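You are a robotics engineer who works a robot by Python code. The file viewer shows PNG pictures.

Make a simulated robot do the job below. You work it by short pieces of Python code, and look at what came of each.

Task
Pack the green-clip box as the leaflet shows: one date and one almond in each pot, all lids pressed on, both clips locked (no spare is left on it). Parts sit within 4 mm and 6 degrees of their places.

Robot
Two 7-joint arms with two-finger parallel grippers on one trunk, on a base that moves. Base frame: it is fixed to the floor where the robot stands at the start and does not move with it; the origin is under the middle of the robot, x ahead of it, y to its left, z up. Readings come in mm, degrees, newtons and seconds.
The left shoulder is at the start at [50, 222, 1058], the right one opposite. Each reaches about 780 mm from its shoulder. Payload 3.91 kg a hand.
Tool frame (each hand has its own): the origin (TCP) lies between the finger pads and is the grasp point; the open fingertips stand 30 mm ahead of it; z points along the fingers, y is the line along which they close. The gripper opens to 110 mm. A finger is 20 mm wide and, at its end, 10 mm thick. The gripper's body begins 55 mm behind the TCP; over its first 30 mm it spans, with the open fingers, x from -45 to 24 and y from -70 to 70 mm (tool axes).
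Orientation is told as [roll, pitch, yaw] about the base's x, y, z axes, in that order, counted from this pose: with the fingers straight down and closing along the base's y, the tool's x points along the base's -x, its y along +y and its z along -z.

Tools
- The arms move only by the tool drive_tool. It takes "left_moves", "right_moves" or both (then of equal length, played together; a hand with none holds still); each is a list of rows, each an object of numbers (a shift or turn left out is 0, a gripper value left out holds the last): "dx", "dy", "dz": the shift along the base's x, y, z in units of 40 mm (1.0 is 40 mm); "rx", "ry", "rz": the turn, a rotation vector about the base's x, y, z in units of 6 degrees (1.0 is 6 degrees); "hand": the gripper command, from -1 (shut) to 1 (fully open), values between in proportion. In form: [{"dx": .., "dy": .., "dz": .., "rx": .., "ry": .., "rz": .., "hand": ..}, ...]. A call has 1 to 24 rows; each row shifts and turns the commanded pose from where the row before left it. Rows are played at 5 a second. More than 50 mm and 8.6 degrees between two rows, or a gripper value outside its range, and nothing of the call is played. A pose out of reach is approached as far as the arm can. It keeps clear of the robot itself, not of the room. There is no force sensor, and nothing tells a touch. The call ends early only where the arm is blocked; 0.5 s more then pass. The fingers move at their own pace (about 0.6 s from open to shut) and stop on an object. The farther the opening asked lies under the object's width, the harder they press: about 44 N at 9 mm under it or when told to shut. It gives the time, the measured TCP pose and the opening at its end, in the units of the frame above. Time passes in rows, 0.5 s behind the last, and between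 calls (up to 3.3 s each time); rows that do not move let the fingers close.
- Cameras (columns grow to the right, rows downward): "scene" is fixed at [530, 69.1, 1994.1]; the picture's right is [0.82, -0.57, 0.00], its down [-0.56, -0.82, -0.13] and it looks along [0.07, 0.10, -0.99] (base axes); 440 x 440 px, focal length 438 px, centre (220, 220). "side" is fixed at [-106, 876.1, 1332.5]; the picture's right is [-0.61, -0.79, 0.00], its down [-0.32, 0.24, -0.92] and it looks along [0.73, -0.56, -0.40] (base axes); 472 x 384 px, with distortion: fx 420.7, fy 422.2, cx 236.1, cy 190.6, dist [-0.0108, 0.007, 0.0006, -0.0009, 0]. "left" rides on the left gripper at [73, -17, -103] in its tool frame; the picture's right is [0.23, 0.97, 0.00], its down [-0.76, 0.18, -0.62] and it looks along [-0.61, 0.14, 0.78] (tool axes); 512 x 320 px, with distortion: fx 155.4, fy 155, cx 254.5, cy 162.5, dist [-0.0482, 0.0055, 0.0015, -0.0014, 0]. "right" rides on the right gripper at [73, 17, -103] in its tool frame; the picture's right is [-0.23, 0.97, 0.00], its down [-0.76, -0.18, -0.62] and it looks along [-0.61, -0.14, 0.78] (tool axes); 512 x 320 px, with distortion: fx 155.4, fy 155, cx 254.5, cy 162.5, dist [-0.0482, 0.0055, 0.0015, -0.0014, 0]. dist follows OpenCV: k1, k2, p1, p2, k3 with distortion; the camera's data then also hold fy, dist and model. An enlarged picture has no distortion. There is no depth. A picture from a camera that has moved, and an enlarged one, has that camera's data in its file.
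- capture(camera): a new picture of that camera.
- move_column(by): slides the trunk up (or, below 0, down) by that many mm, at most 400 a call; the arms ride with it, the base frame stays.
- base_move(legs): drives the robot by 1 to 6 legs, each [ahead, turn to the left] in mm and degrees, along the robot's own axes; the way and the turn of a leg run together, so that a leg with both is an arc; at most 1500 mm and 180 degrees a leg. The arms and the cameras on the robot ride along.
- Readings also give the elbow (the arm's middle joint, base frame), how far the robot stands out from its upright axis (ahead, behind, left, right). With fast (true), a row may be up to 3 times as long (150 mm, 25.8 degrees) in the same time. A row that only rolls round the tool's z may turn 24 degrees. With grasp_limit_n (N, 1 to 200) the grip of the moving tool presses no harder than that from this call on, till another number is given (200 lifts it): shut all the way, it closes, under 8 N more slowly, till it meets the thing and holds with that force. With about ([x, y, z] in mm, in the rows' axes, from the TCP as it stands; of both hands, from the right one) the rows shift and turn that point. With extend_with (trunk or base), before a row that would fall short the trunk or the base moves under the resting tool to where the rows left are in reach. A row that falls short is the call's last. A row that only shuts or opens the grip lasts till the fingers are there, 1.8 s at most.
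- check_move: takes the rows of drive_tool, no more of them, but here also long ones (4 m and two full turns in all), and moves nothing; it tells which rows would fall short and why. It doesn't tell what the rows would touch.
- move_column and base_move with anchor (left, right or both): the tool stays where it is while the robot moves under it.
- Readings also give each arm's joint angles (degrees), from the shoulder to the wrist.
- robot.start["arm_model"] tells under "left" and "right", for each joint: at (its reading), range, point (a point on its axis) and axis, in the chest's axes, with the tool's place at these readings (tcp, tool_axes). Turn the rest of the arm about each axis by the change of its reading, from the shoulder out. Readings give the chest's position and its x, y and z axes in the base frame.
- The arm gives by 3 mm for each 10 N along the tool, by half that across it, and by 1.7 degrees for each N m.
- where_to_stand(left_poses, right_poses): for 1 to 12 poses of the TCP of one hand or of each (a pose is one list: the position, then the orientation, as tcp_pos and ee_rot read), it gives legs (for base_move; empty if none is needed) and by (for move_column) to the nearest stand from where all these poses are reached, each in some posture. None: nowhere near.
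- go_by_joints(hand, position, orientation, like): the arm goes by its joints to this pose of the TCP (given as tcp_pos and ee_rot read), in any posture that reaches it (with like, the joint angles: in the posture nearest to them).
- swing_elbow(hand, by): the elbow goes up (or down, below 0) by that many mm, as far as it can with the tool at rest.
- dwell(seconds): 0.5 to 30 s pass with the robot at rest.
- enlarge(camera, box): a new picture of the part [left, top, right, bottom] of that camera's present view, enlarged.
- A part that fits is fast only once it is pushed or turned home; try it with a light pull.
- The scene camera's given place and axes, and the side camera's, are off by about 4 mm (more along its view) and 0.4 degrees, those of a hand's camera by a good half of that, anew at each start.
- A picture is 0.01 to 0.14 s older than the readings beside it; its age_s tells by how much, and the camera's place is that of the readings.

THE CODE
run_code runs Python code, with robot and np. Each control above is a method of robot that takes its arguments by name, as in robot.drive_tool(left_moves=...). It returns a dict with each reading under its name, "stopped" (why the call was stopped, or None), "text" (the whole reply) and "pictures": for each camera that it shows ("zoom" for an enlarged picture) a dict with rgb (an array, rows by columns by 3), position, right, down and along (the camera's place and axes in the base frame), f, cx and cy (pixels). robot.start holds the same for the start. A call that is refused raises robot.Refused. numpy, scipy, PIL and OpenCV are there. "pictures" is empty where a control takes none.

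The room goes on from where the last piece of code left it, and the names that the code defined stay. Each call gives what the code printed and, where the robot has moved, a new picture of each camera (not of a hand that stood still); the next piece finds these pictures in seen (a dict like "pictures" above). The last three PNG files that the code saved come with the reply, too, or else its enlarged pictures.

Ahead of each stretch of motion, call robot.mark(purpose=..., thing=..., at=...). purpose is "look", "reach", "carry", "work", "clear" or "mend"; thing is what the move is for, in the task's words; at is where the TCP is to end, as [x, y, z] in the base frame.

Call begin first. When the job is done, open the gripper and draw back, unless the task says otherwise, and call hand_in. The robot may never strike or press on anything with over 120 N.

Request:
begin()

```text
The code runs in /workdir/runs/start0.
t: 0.0
left_tcp_pos: [283.2, 286.6, 1166.3]
left_ee_rot: [0.0, 0.0, -0.1]
left_grip_width: 110.0
left_joint angles: [-2.3, 127.3, 42.8, 105.9, -40.2, 109.0, -139.5]
left_elbow: [68.9, 452.0, 1249.6]
right_tcp_pos: [401.8, -30.5, 1166.6]
right_ee_rot: [0.1, 0.0, 0.0]
right_grip_width: 109.9
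right_joint angles: [123.9, 11.8, -79.6, 71.0, -61.5, 115.2, -111.2]
right_elbow: [293.0, -264.1, 1229.1]
trunk travel left (down, up): [-300.0, 182.0]
robot x, y, heading: [0.8, 2.3, -0.2]
stands out: [447.0, 293.0, 525.0, 331.0]
chest position: [0.3, 1.2, 1058.1]
chest axes: [[1.0, 0.0, 0.0], [0.0, 1.0, 0.0], [0.0, 0.0, 1.0]]
at 0 s; pictures: scene, right, left, side
```

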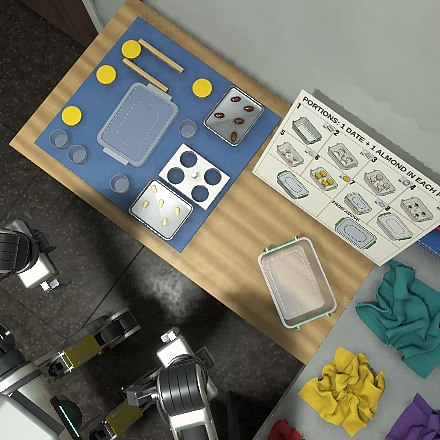

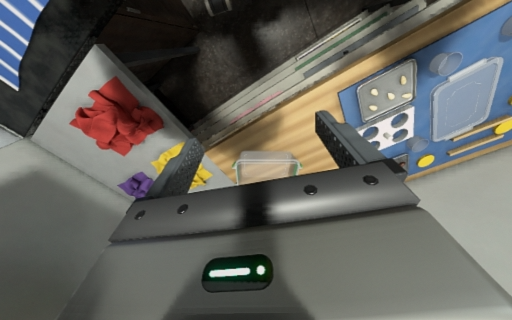

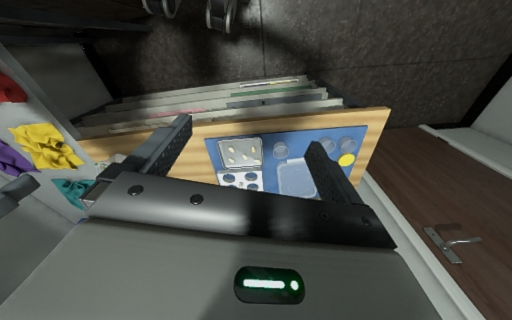

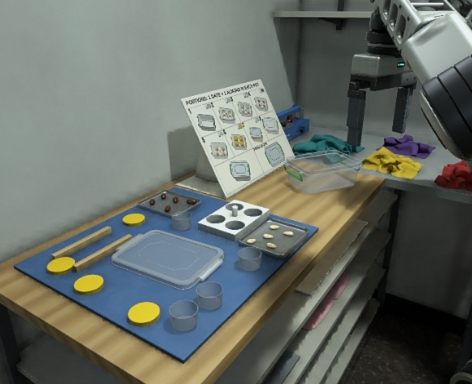

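```python
from PIL import Image
print(robot.start.keys())
for k,v in robot.start.items():
    if k not in('pictures',): print(k, v)
def zoom(cam, box, name=None):
    r=robot.enlarge(camera=cam, box=box)
    p=r['pictures']['zoom']
    if name: Image.fromarray(p['rgb']).save(name)
    return p
a=zoom('scene',[245,80,440,275],'a.png')
b=zoom('side',[175,70,305,200],'b.png')
print({k:v for k,v in a.items() if k!='rgb'}, a['rgb'].shape)
```

```text
dict_keys(['stopped', 'text', 't', 'left_tcp_pos', 'left_ee_rot', 'left_grip_width', 'left_joint angles', 'left_elbow', 'right_tcp_pos', 'right_ee_rot', 'right_grip_width', 'right_joint angles', 'right_elbow', 'trunk travel left (down, up)', 'robot x, y, heading', 'stands out', 'chest position', 'chest axes', 'pictures', 'arm_model'])
stopped None
text t: 0.0
left_tcp_pos: [283.2, 286.6, 1166.3]
left_ee_rot: [0.0, 0.0, -0.1]
left_grip_width: 110.0
left_joint angles: [-2.3, 127.3, 42.8, 105.9, -40.2, 109.0, -139.5]
left_elbow: [68.9, 452.0, 1249.6]
right_tcp_pos: [401.8, -30.5, 1166.6]
right_ee_rot: [0.1, 0.0, 0.0]
right_grip_width: 109.9
right_joint angles: [123.9, 11.8, -79.6, 71.0, -61.5, 115.2, -111.2]
right_elbow: [293.0, -264.1, 1229.1]
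trunk travel left (down, up): [-300.0, 182.0]
robot x, y, heading: [0.8, 2.3, -0.2]
stands out: [447.0, 293.0, 525.0, 331.0]
chest position: [0.3, 1.2, 1058.1]
chest axes: [[1.0, 0.0, 0.0], [0.0, 1.0, 0.0], [0.0, 0.0, 1.0]]
t 0.0
left_tcp_pos [283.2, 286.6, 1166.3]
left_ee_rot [0.0, 0.0, -0.1]
left_grip_width 110.0
left_joint angles [-2.3, 127.3, 42.8, 105.9, -40.2, 109.0, -139.5]
left_elbow [68.9, 452.0, 1249.6]
right_tcp_pos [401.8, -30.5, 1166.6]
right_ee_rot [0.1, 0.0, 0.0]
right_grip_width 109.9
right_joint angles [123.9, 11.8, -79.6, 71.0, -61.5, 115.2, -111.2]
right_elbow [293.0, -264.1, 1229.1]
trunk travel left (down, up) [-300.0, 182.0]
robot x, y, heading [0.8, 2.3, -0.2]
stands out [447.0, 293.0, 525.0, 331.0]
chest position [0.3, 1.2, 1058.1]
chest axes [[1.0, 0.0, 0.0], [0.0, 1.0, 0.0], [0.0, 0.0, 1.0]]
arm_model {'left': {'at': [-2.27, 127.27, 42.84, 105.94, -40.18, 109.01, -139.46], 'range': [[-66.0, 170.0], [-23.0, 147.0], [-147.0, 147.0], [2.0, 144.0], [-164.0, 164.0], [-115.0, 115.0], [-172.0, 172.0]], 'point': [[50.0, 157.8, 0.0], [50.0, 222.2, 0.0], [52.1, 293.3, 54.0], [72.2, 450.8, 190.3], [143.1, 407.2, 234.8], [283.8, 286.9, 298.6], [283.8, 286.9, 243.6]], 'axis': [[0.0, -1.0, 0.0], [0.9992, 0.0, -0.0397], [-0.024, -0.7958, -0.6051], [0.6562, 0.4441, -0.6101], [-0.7186, 0.6144, -0.3257], [0.6499, 0.76, -0.0001], [0.0001, 0.0001, 1.0]], 'slides': [False, False, False, False, False, False, False], 'tcp': [283.8, 286.9, 108.6], 'tool_axes': [[-1.0, -0.0001, 0.0001], [-0.0001, 1.0, -0.0001], [-0.0001, -0.0001, -1.0]]}, 'right': {'at': [123.94, 11.84, -79.61, 71.04, -61.52, 115.16, -111.2], 'range': [[-66.0, 170.0], [-23.0, 147.0], [-147.0, 147.0], [2.0, 144.0], [-164.0, 164.0], [-115.0, 115.0], [-172.0, 172.0]], 'point': [[50.0, -157.8, 0.0], [50.0,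 -222.2, 0.0], [122.5, -240.6, 48.8], [293.0, -264.0, 167.9], [338.0, -196.4, 215.7], [402.1, -31.1, 299.0], [402.1, -31.1, 244.0]], 'axis': [[0.0, -1.0, 0.0], [0.5583, 0.0, -0.8297], [0.812, -0.2051, 0.5464], [-0.5798, -0.1765, 0.7954], [0.3269, 0.8438, 0.4255], [-0.9325, 0.3613, 0.0], [0.0002, 0.0004, -1.0]], 'slides': [False, False, False, False, False, False, False], 'tcp': [402.1, -31.1, 109.0], 'tool_axes': [[-1.0, -0.0004, -0.0002], [-0.0004, 1.0, 0.0004], [0.0002, 0.0004, -1.0]]}}
{'position': array([ 530. ,   69.1, 1994.1]), 'right': array([ 0.8222, -0.5691,  0.    ]), 'down': array([-0.5646, -0.8157, -0.1256]), 'along': array([ 0.0715,  0.1033, -0.9921]), 'f': 987.3, 'cx': -56.4, 'cy': 315.9, 'age_s': 0.043} (440, 440, 3)
at 0 s; pictures: a.png, b.png
```

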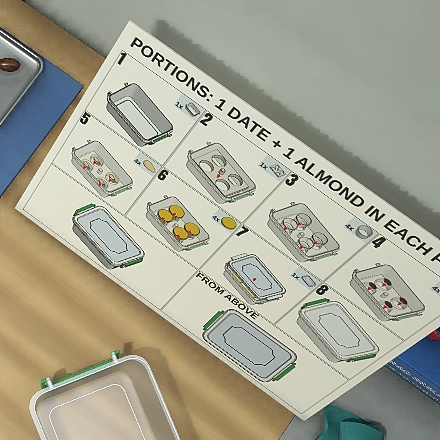

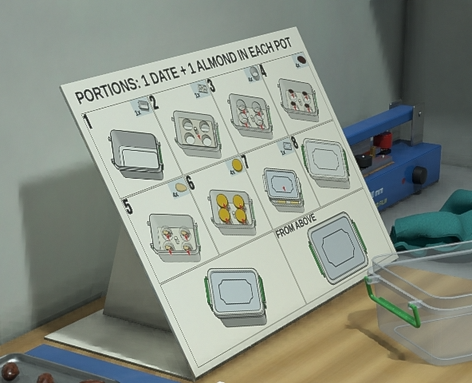

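```python
import cv2
def zz(cam, box, s=2):
    p=zoom(cam,box)
    return cv2.resize(p['rgb'],None,fx=s,fy=s,interpolation=cv2.INTER_CUBIC)
def save(a,n): Image.fromarray(a).save(n)
save(zz('scene',[270,95,350,175]),'a.png')
save(zz('scene',[320,135,400,215]),'b.png')
save(zz('scene',[365,165,440,240]),'c.png')
```

```text
at 0 s; pictures: a.png, b.png, c.png
```

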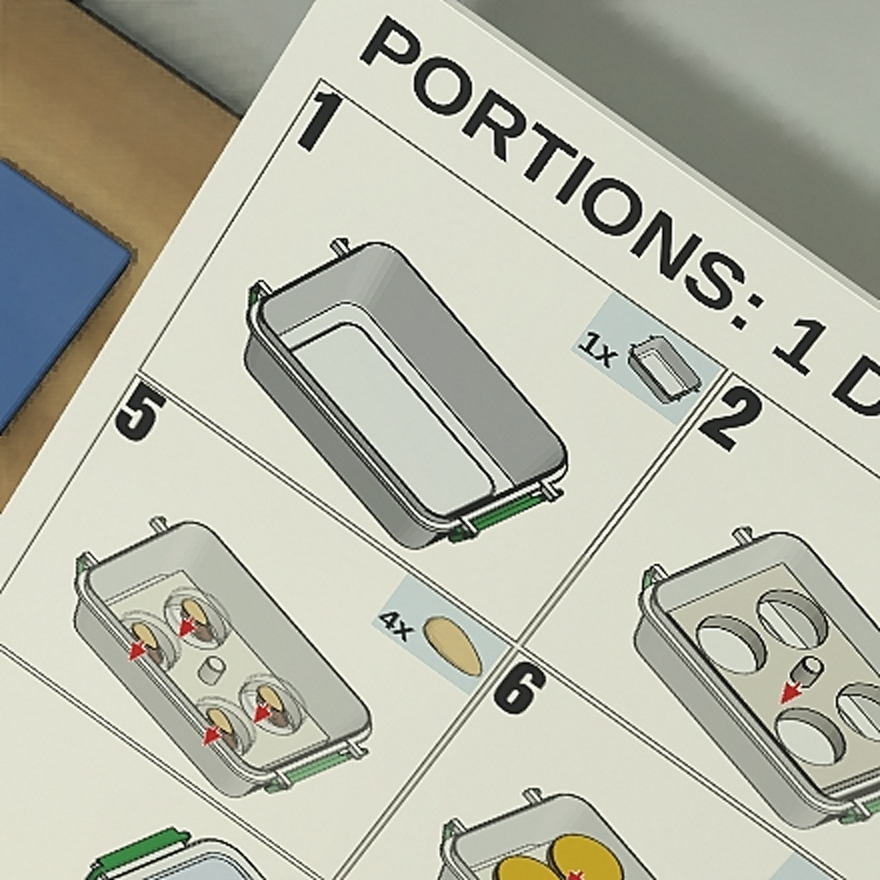

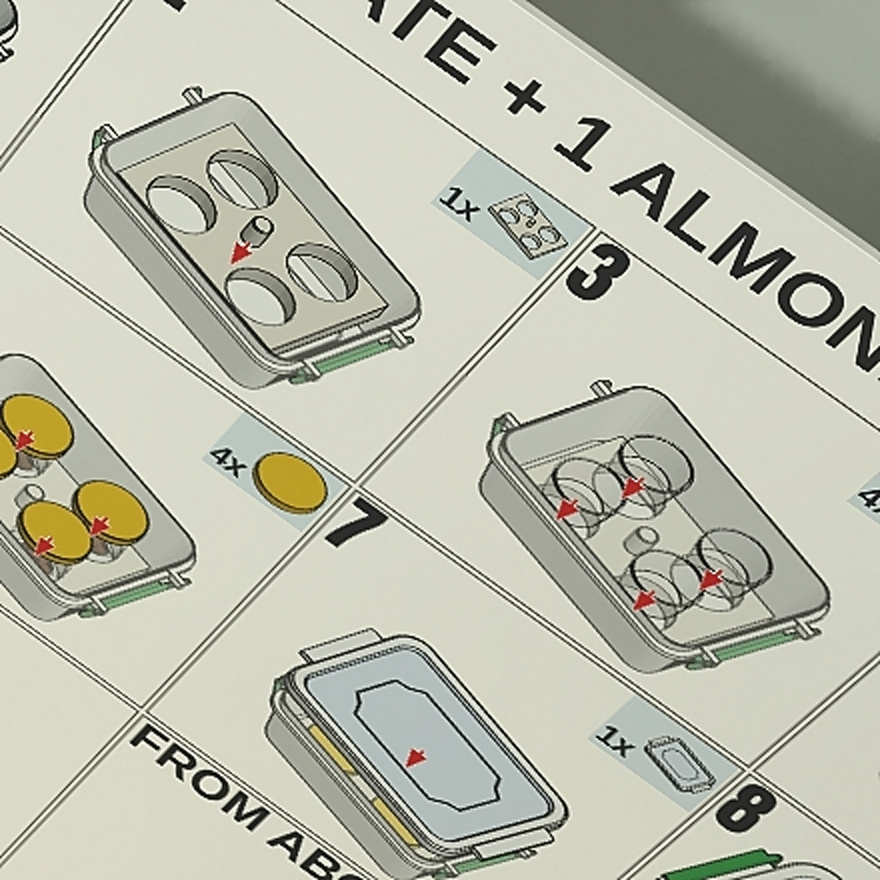

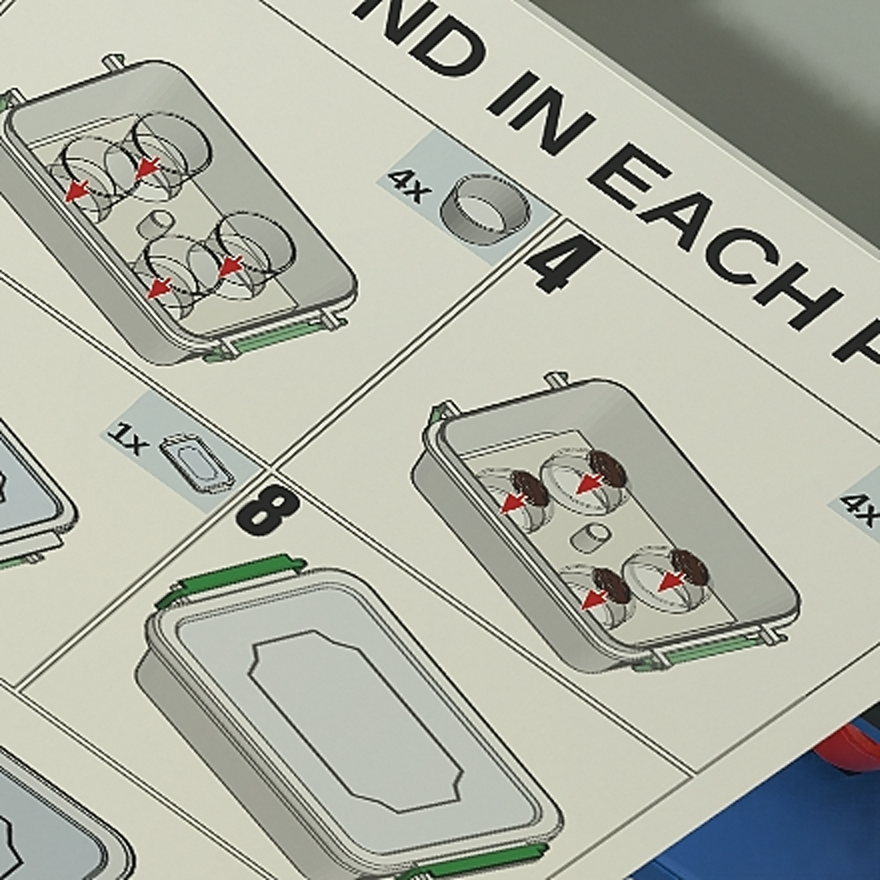

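```python
save(zz('scene',[260,135,340,215]),'a.png')
save(zz('scene',[325,180,410,265]),'b.png')
save(zz('side',[190,85,285,163]),'c.png')
```

```text
at 0 s; pictures: a.png, b.png, c.png
```

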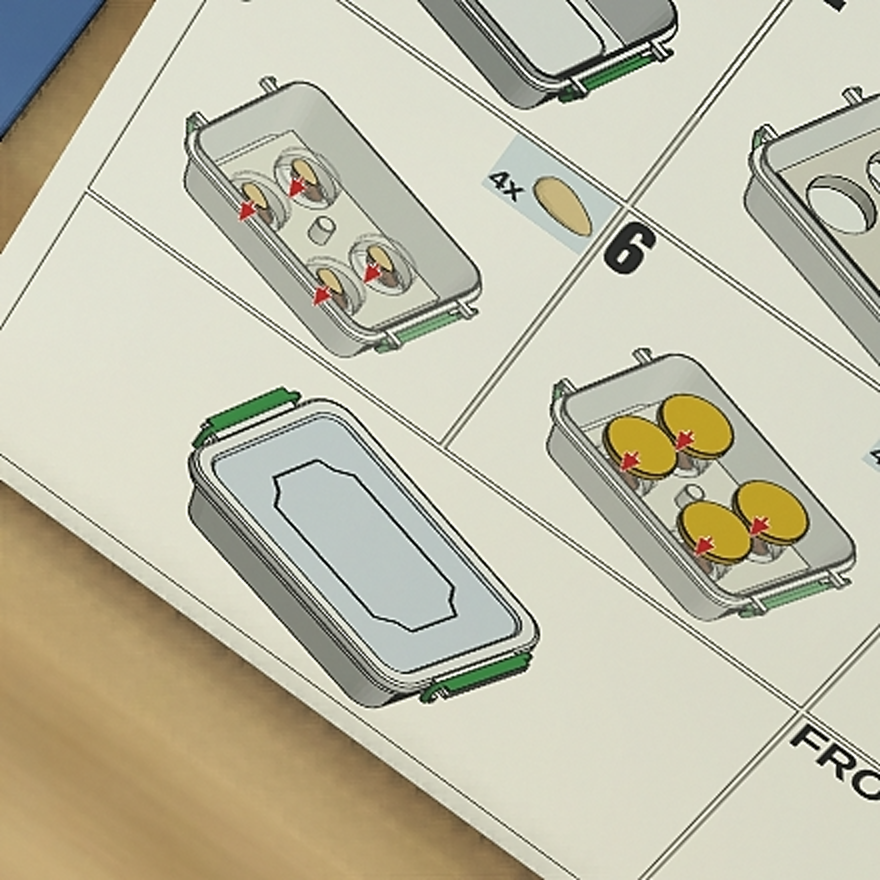

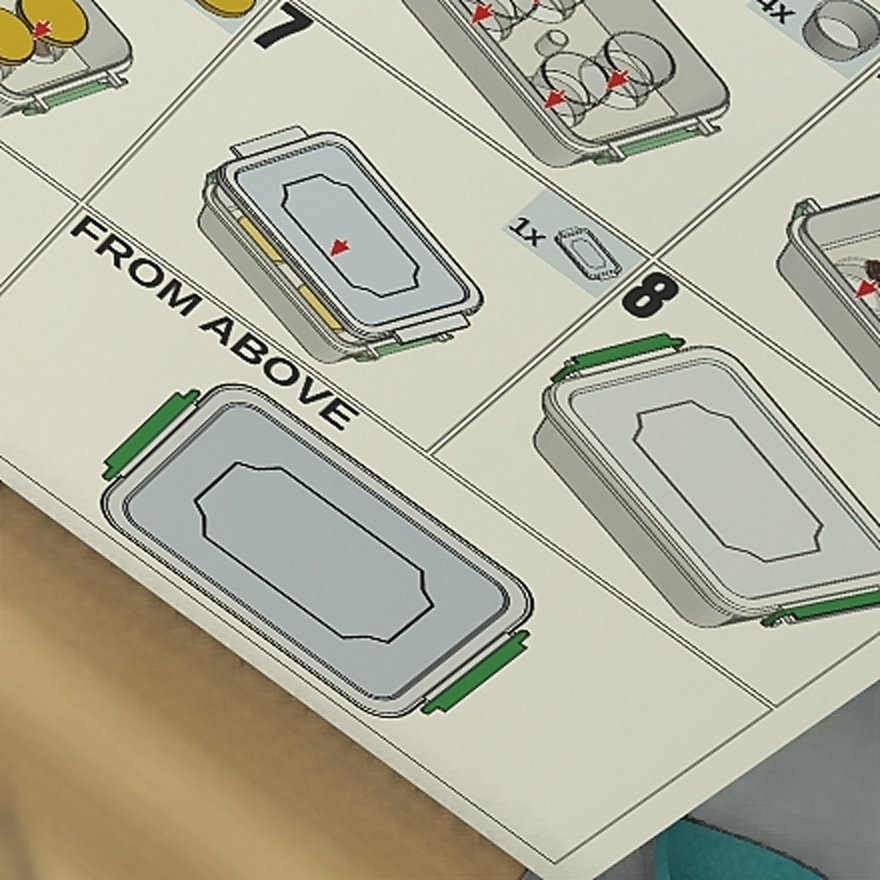

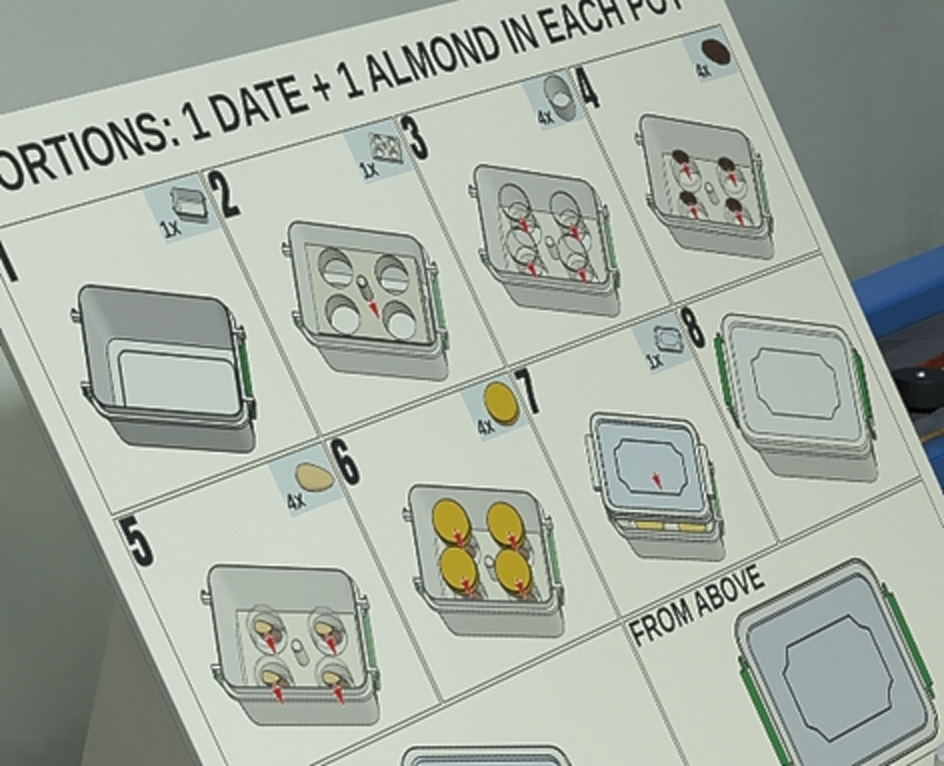

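```python
save(zz('scene',[20,20,170,170]),'a.png')
save(zz('scene',[120,100,270,250]),'b.png')
save(zz('scene',[245,230,350,335]),'c.png')
```

```text
at 0 s; pictures: a.png, b.png, c.png
```

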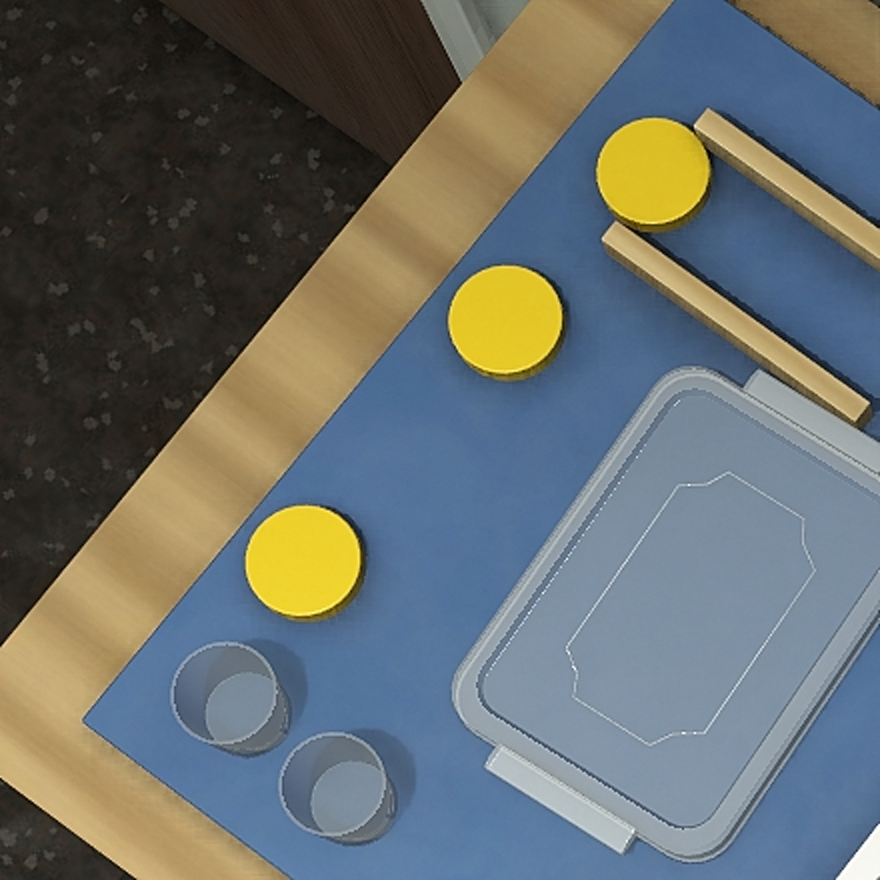

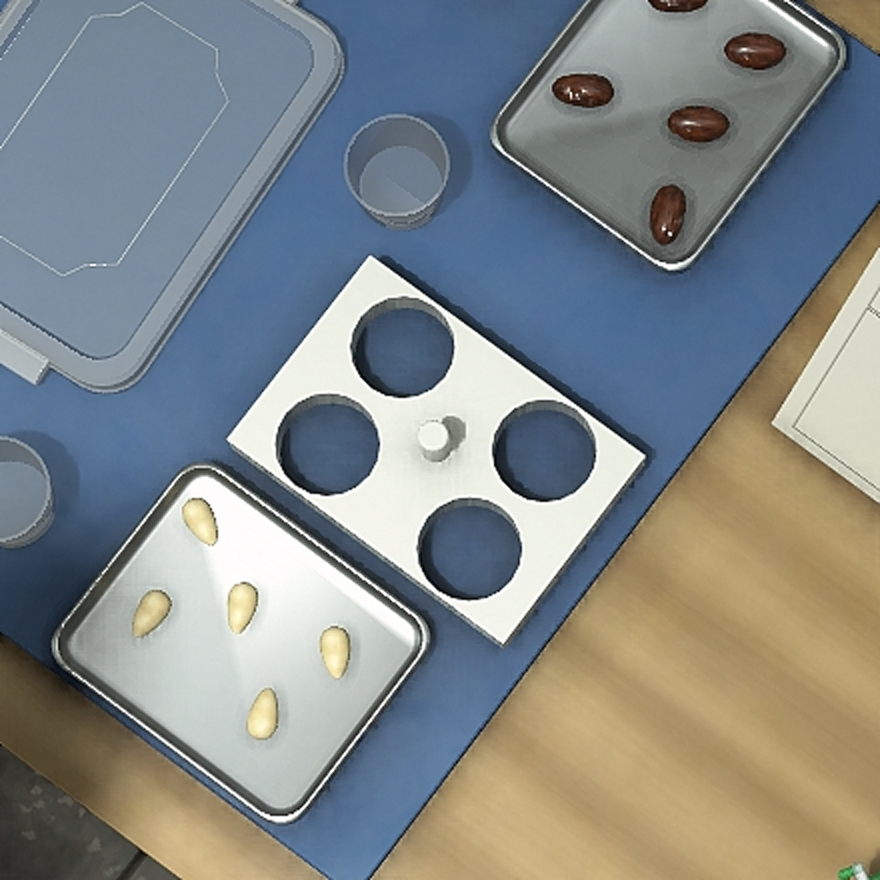

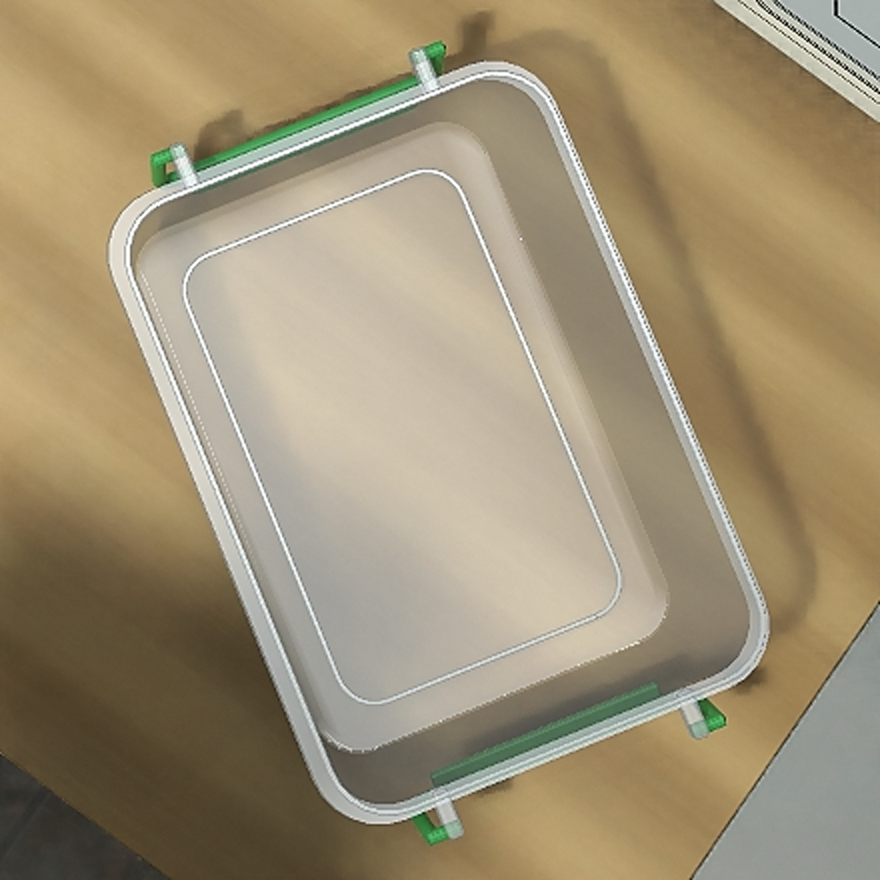

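```python
save(zz('side',[30,200,190,330]),'a.png')
save(zz('side',[170,180,320,302]),'b.png')
save(zz('side',[280,135,370,208]),'c.png')
```

```text
at 0 s; pictures: a.png, b.png, c.png
```

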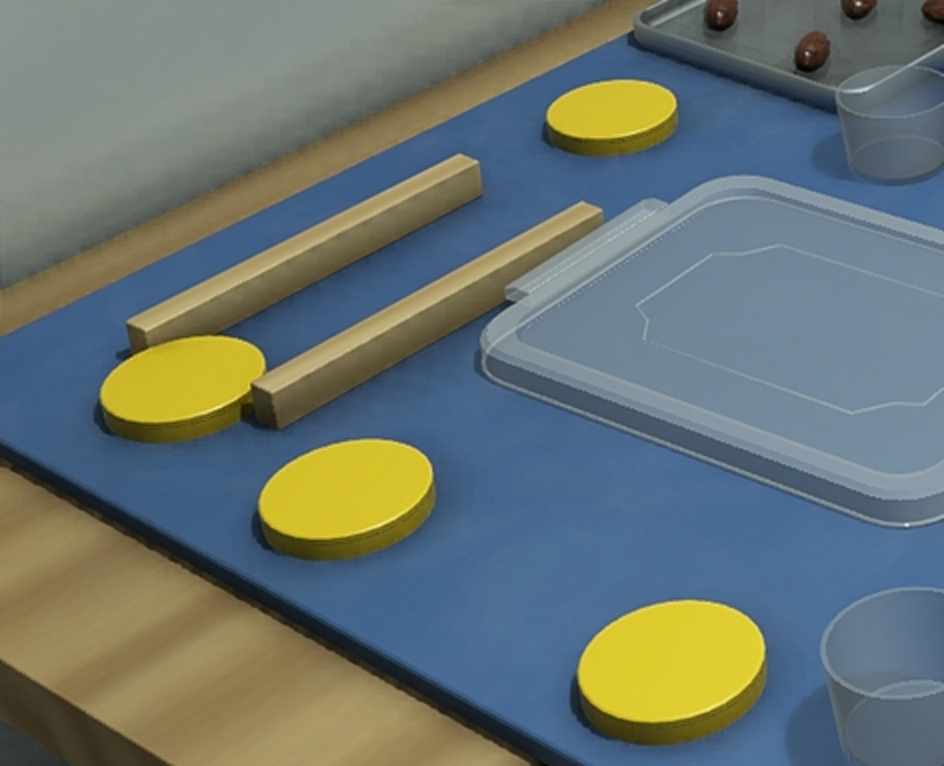

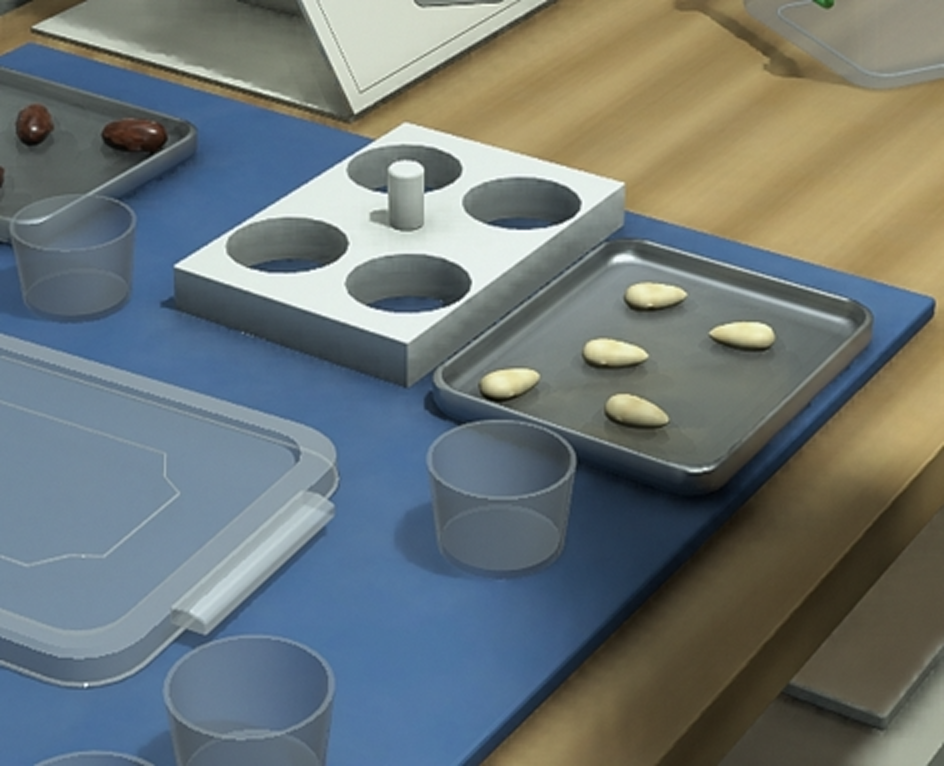

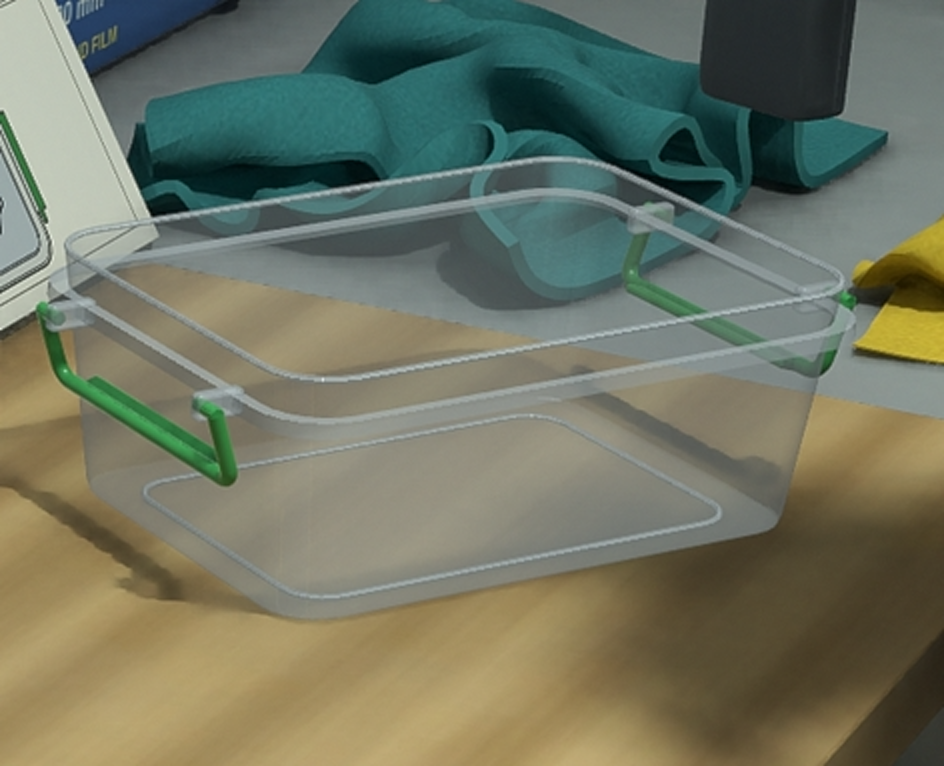

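```python
save(zz('side',[100,220,179,284]),'a.png')
save(zz('side',[155,235,234,299]),'b.png')
save(zz('scene',[90,75,190,175]),'c.png')
```

```text
at 0 s; pictures: a.png, b.png, c.png
```

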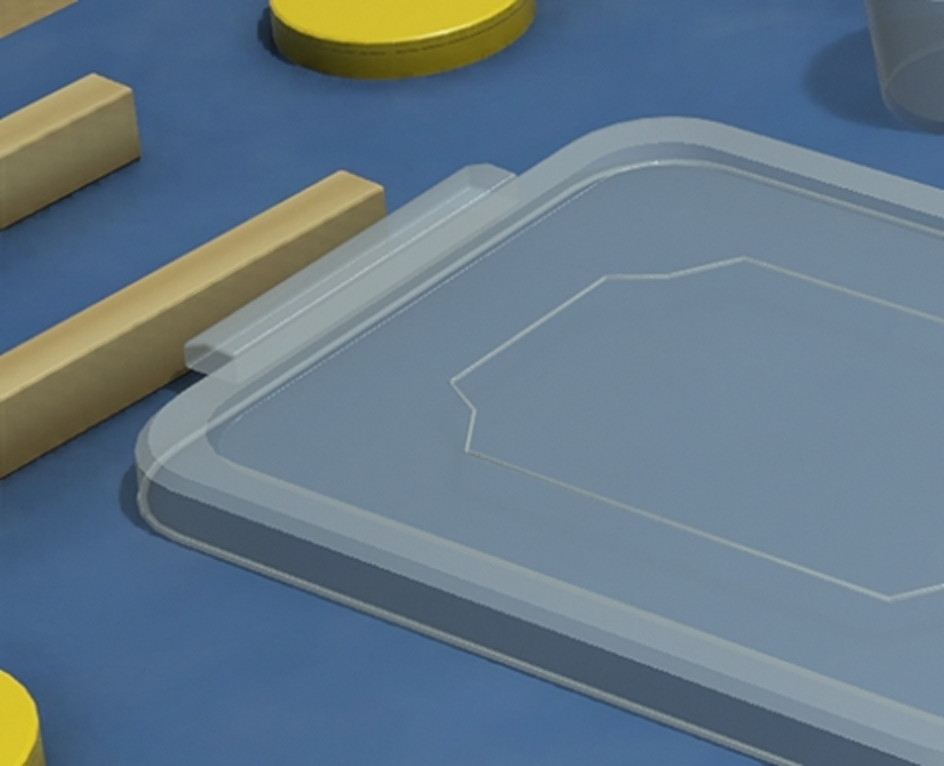

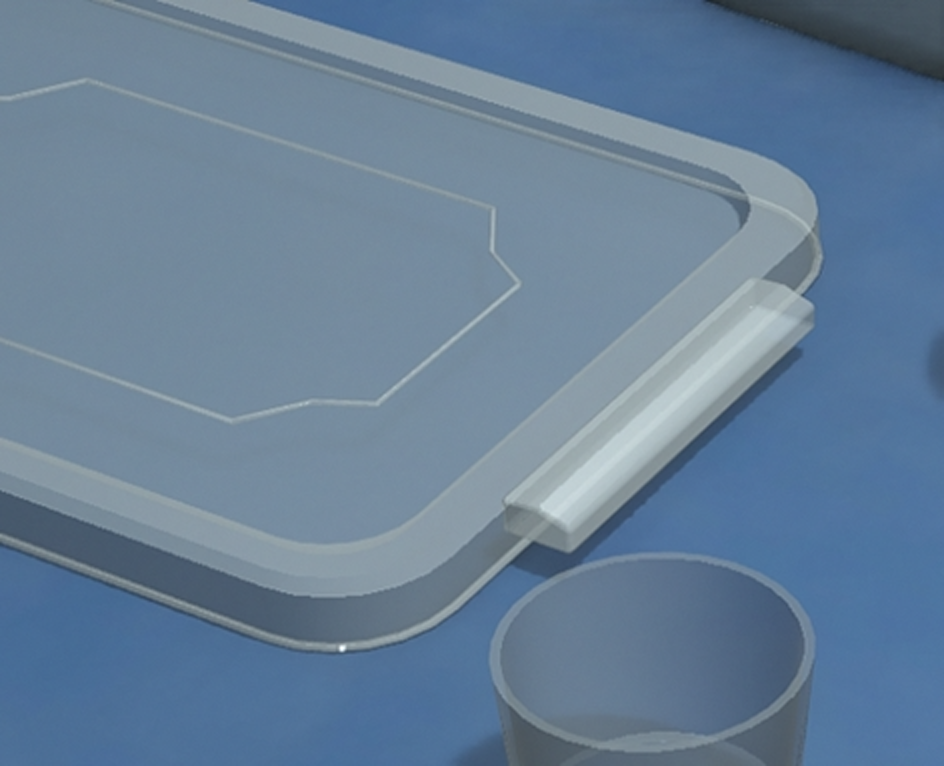

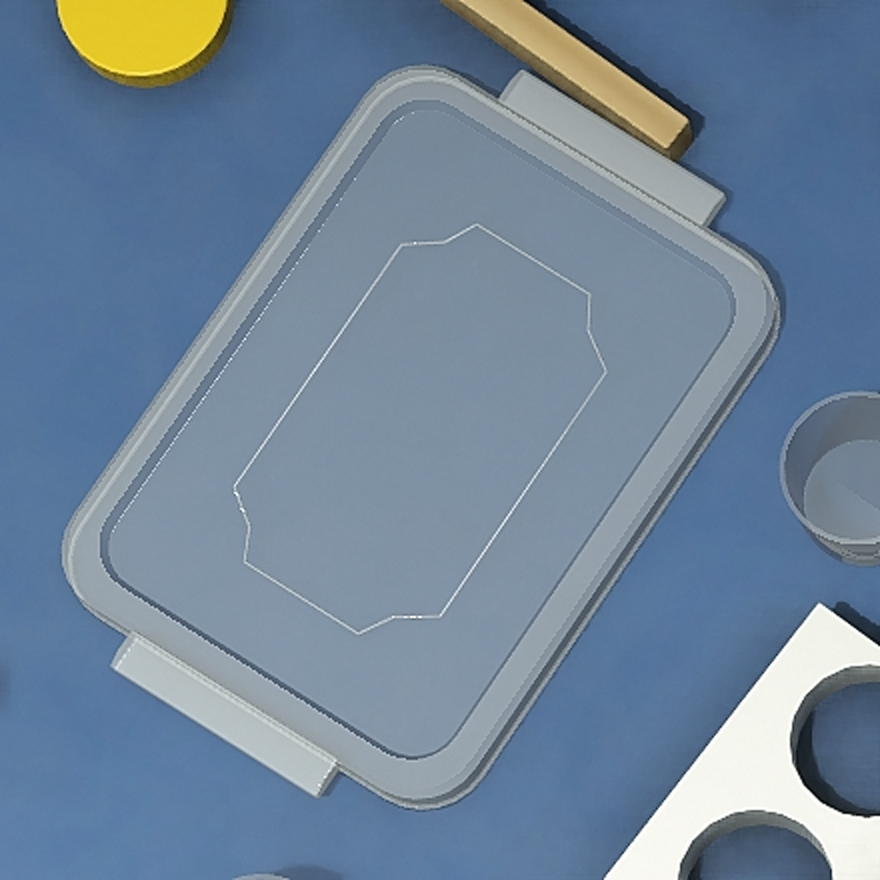

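```python
save(zz('side',[280,155,320,188]),'a.png')
save(zz('right',[220,130,320,192]),'b.png')
save(zz('right',[400,40,512,150]),'c.png')
```

```text
at 0 s; pictures: a.png, b.png, c.png
```

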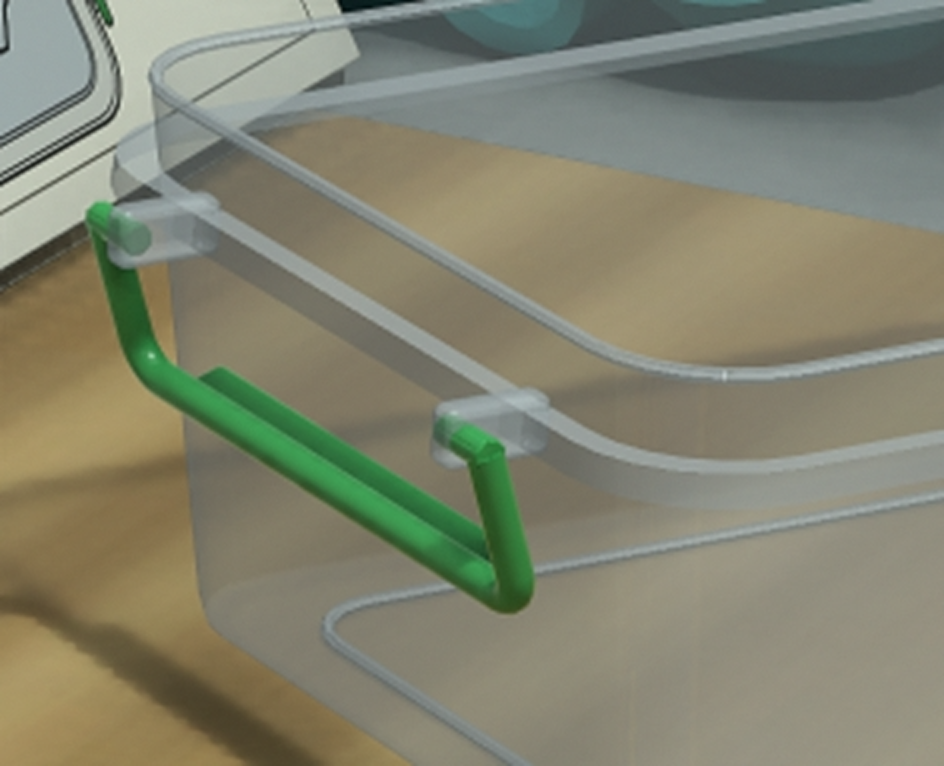

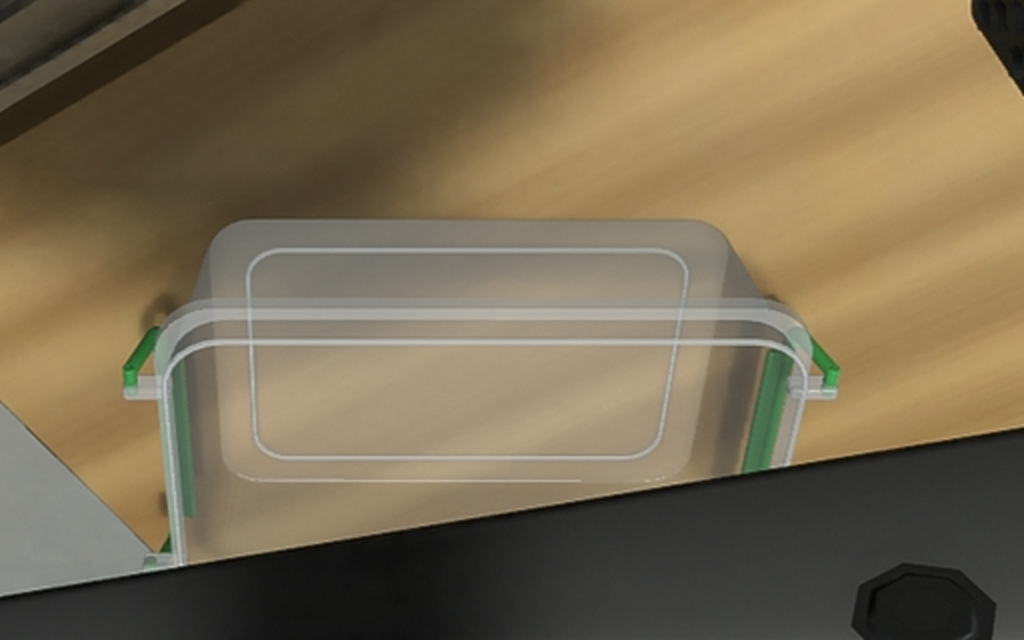

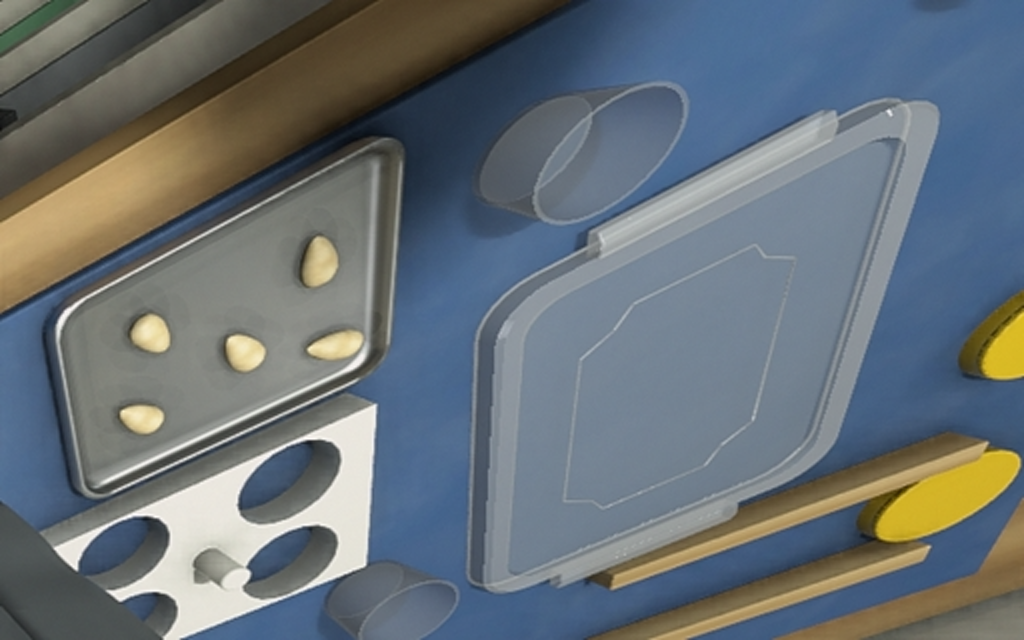

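```python
def ray(p,u,v,s=2):
    d=np.array(p['along'])+np.array(p['right'])*(u/s-p['cx'])/p['f']+np.array(p['down'])*(v/s-p['cy'])/p.get('fy',p['f'])
    return np.array(p['position'],float), d/np.linalg.norm(d)
def tri(*rays):
    A=np.zeros((3,3));b=np.zeros(3)
    for o,d in rays:
        M=np.eye(3)-np.outer(d,d);A+=M;b+=M@o
    x=np.linalg.solve(A,b)
    return x.round(1),[round(float(np.linalg.norm(np.cross(x-o,d))),1) for o,d in rays]
def onz(p,u,v,z,s=2):
    o,d=ray(p,u,v,s); return (o+d*(z-o[2])/d[2])
def proj(p,X,s=2):
    X=np.asarray(X,float)-p['position']
    zc=X@p['along']
    return np.stack([(X@p['right']/zc*p['f']+p['cx'])*s,(X@p['down']/zc*p.get('fy',p['f'])+p['cy'])*s],-1)
S1=zoom('scene',[20,20,170,170]);S2=zoom('scene',[120,100,270,250]);S3=zoom('scene',[245,230,350,335]);S4=zoom('scene',[90,75,190,175])
D1=zoom('side',[30,200,190,330]);D2=zoom('side',[170,180,320,302]);D3=zoom('side',[280,135,370,208])
D4=zoom('side',[100,220,179,284]);D5=zoom('side',[155,235,234,299]);D6=zoom('side',[280,155,320,188])
R1=zoom('right',[220,130,320,192]);R2=zoom('right',[400,40,512,150])
print('ins corner A',tri(ray(S2,372,256),ray(D2,175,265)))
print('ins corner B',tri(ray(S2,228,440),ray(D2,408,344),ray(R2,376,404)))
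print('ins corner C',tri(ray(S2,502,644),ray(D2,624,183)))
print('ins corner D',tri(ray(S2,645,456),ray(D2,407,123)))
print('knob top',tri(ray(S2,433,435),ray(D2,406,167),ray(R2,235,578)))
print('lid1',tri(ray(S1,304,560),ray(D1,672,661)))
print('lid2',tri(ray(S1,506,319),ray(D1,346,487)))
print('lid3',tri(ray(S1,653,170),ray(D1,184,379)))
print('pot',tri(ray(S2,397,165),ray(D2,74,223)))
print('label',tri(ray(S4,477,226),ray(D4,452,381),ray(R2,706,464)))
print('label',tri(ray(S4,590,294),ray(D4,605,277),ray(R2,603,508)))
print('label',tri(ray(S4,359,633),ray(D5,379,403),ray(R2,636,300)))
print('label',tri(ray(S4,359,633),ray(D5,519,284),ray(R2,636,300)))
print('hinge',tri(ray(S3,157,155),ray(D6,492,445),ray(R1,830,374)))
print('hinge',tri(ray(S3,440,46),ray(D6,97,212)))
print('hinge',tri(ray(S3,432,838),ray(D3,848,298),ray(R1,130,374)))
print('almond',tri(ray(S2,242,607),ray(D2,615,353),ray(R2,245,352)))
```

```text
ins corner A (array([647.7, 409.5, 868.8]), [0.4, 0.4])
ins corner B (array([548.3, 375.5, 868. ]), [1.4, 0.4, 1.3])
ins corner C (array([596. , 230. , 869.7]), [0.7, 0.7])
ins corner D (array([696.2, 263.3, 869.1]), [0.0, 0.0])
knob top (array([622.8, 319. , 892.1]), [1.4, 0.8, 1.5])
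lid1 (array([445.2, 649.5, 857.7]), [0.5, 0.5])
lid2 (array([584.9, 694.6, 858.3]), [0.6, 0.6])
lid3 (array([681.3, 716.8, 857.9]), [0.0, 0.0])
pot (array([679.2, 434.1, 881.5]), [0.2, 0.2])
label (array([630. , 572.4, 857.7]), [1.5, 0.8, 1.3])
label (array([646.6, 534.1, 857.6]), [1.7, 0.6, 1.6])
label (array([534.3, 502. , 838.4]), [11.2, 8.2, 4.1])
label (array([528.7, 485. , 857.7]), [0.9, 0.9, 0.8])
hinge (array([657.8,  59.3, 904.9]), [2.5, 0.7, 2.4])
hinge (array([745.6,  40.4, 905. ]), [0.2, 0.2])
hinge (array([ 608.3, -146.1,  906.7]), [1.3, 0.9, 1.8])
almond (array([510.8, 310.7, 858.8]), [1.0, 0.2, 1.1])
at 0 s; pictures: 031_zoom.png, 032_zoom.png, 033_zoom.png
```

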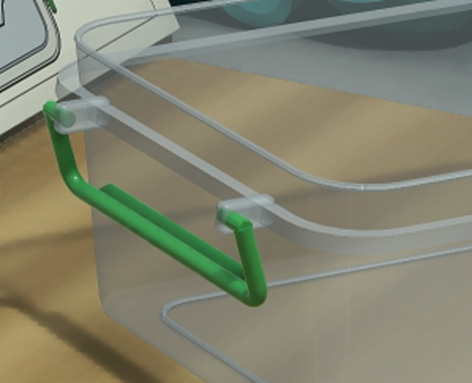

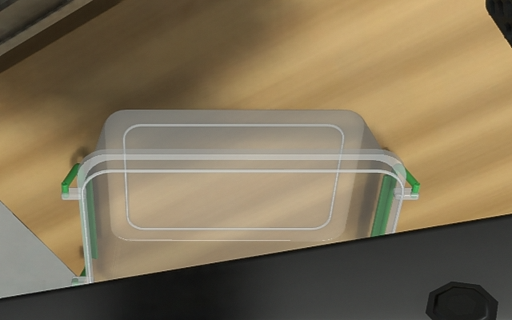

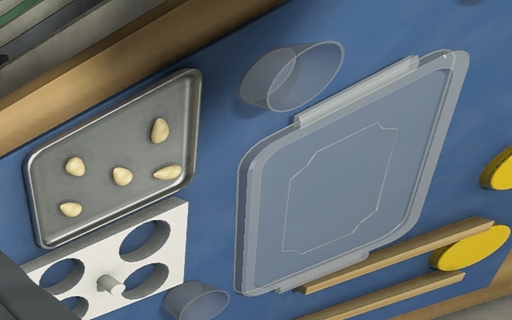

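```python
def ortho(p,z,x0,x1,y0,y1,k=4,grid=20,origin=None,ang=0):
    # image: up = +x, left = +y
    W=int((y1-y0)*k);H=int((x1-x0)*k)
    uu,vv=np.meshgrid(np.arange(W)+.5,np.arange(H)+.5)
    a=x1-vv/k;b=y1-uu/k
    if origin is not None:
        c,s_=np.cos(np.radians(ang)),np.sin(np.radians(ang))
        X=np.stack([origin[0]+c*a-s_*b,origin[1]+s_*a+c*b,np.full_like(a,z)],-1)
    else: X=np.stack([a,b,np.full_like(a,z)],-1)
    q=proj(p,X,1)-0.5
    im=cv2.remap(p['rgb'],q[...,0].astype('f4'),q[...,1].astype('f4'),cv2.INTER_CUBIC).copy()
    if grid:
        ov=im.copy()
        for x in np.arange(np.ceil(x0/grid)*grid,x1,grid):
            v=int((x1-x)*k);cv2.line(ov,(0,v),(W,v),(255,0,0),1)
        for y in np.arange(np.ceil(y0/grid)*grid,y1,grid):
            u=int((y1-y)*k);cv2.line(ov,(u,0),(u,H),(255,0,0),1)
        im=cv2.addWeighted(im,.7,ov,.3,0)
        for x in np.arange(np.ceil(x0/grid)*grid,x1,grid):
            v=int((x1-x)*k);cv2.putText(im,'%d'%x,(2,v-2),0,.4,(255,255,255),1)
        for y in np.arange(np.ceil(y0/grid)*grid,y1,grid):
            u=int((y1-y)*k);cv2.putText(im,'%d'%y,(u+2,12),0,.4,(255,255,255),1)
    return im
S0=zoom('scene',[0,0,280,280])
save(ortho(S0,858,330,900,170,800,k=1.6,grid=50),'a.png')
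print('mat corner',tri(ray(S2,880,70),ray(D2,25,44)))
print('ins bottom',onz(D2,408,386,849), [ (z,onz(D2,408,386,z).round(1)) for z in (845,847,849,851)])
print('box rim')
save(ortho(S3,921,560,800,-170,80,k=4),'b.png')
save(ortho(D3,921,560,800,-170,80,k=4),'c.png')
```

```text
mat corner (array([883.9, 345.6, 865.6]), [6.1, 6.1])
ins bottom [550.74433082 374.0717541  849.        ] [(845, array([556.2, 369.9, 845. ])), (847, array([553.5, 372. , 847. ])), (849, array([550.7, 374.1, 849. ])), (851, array([548. , 376.1, 851. ]))]
box rim
at 0 s; pictures: a.png, b.png, c.png
```

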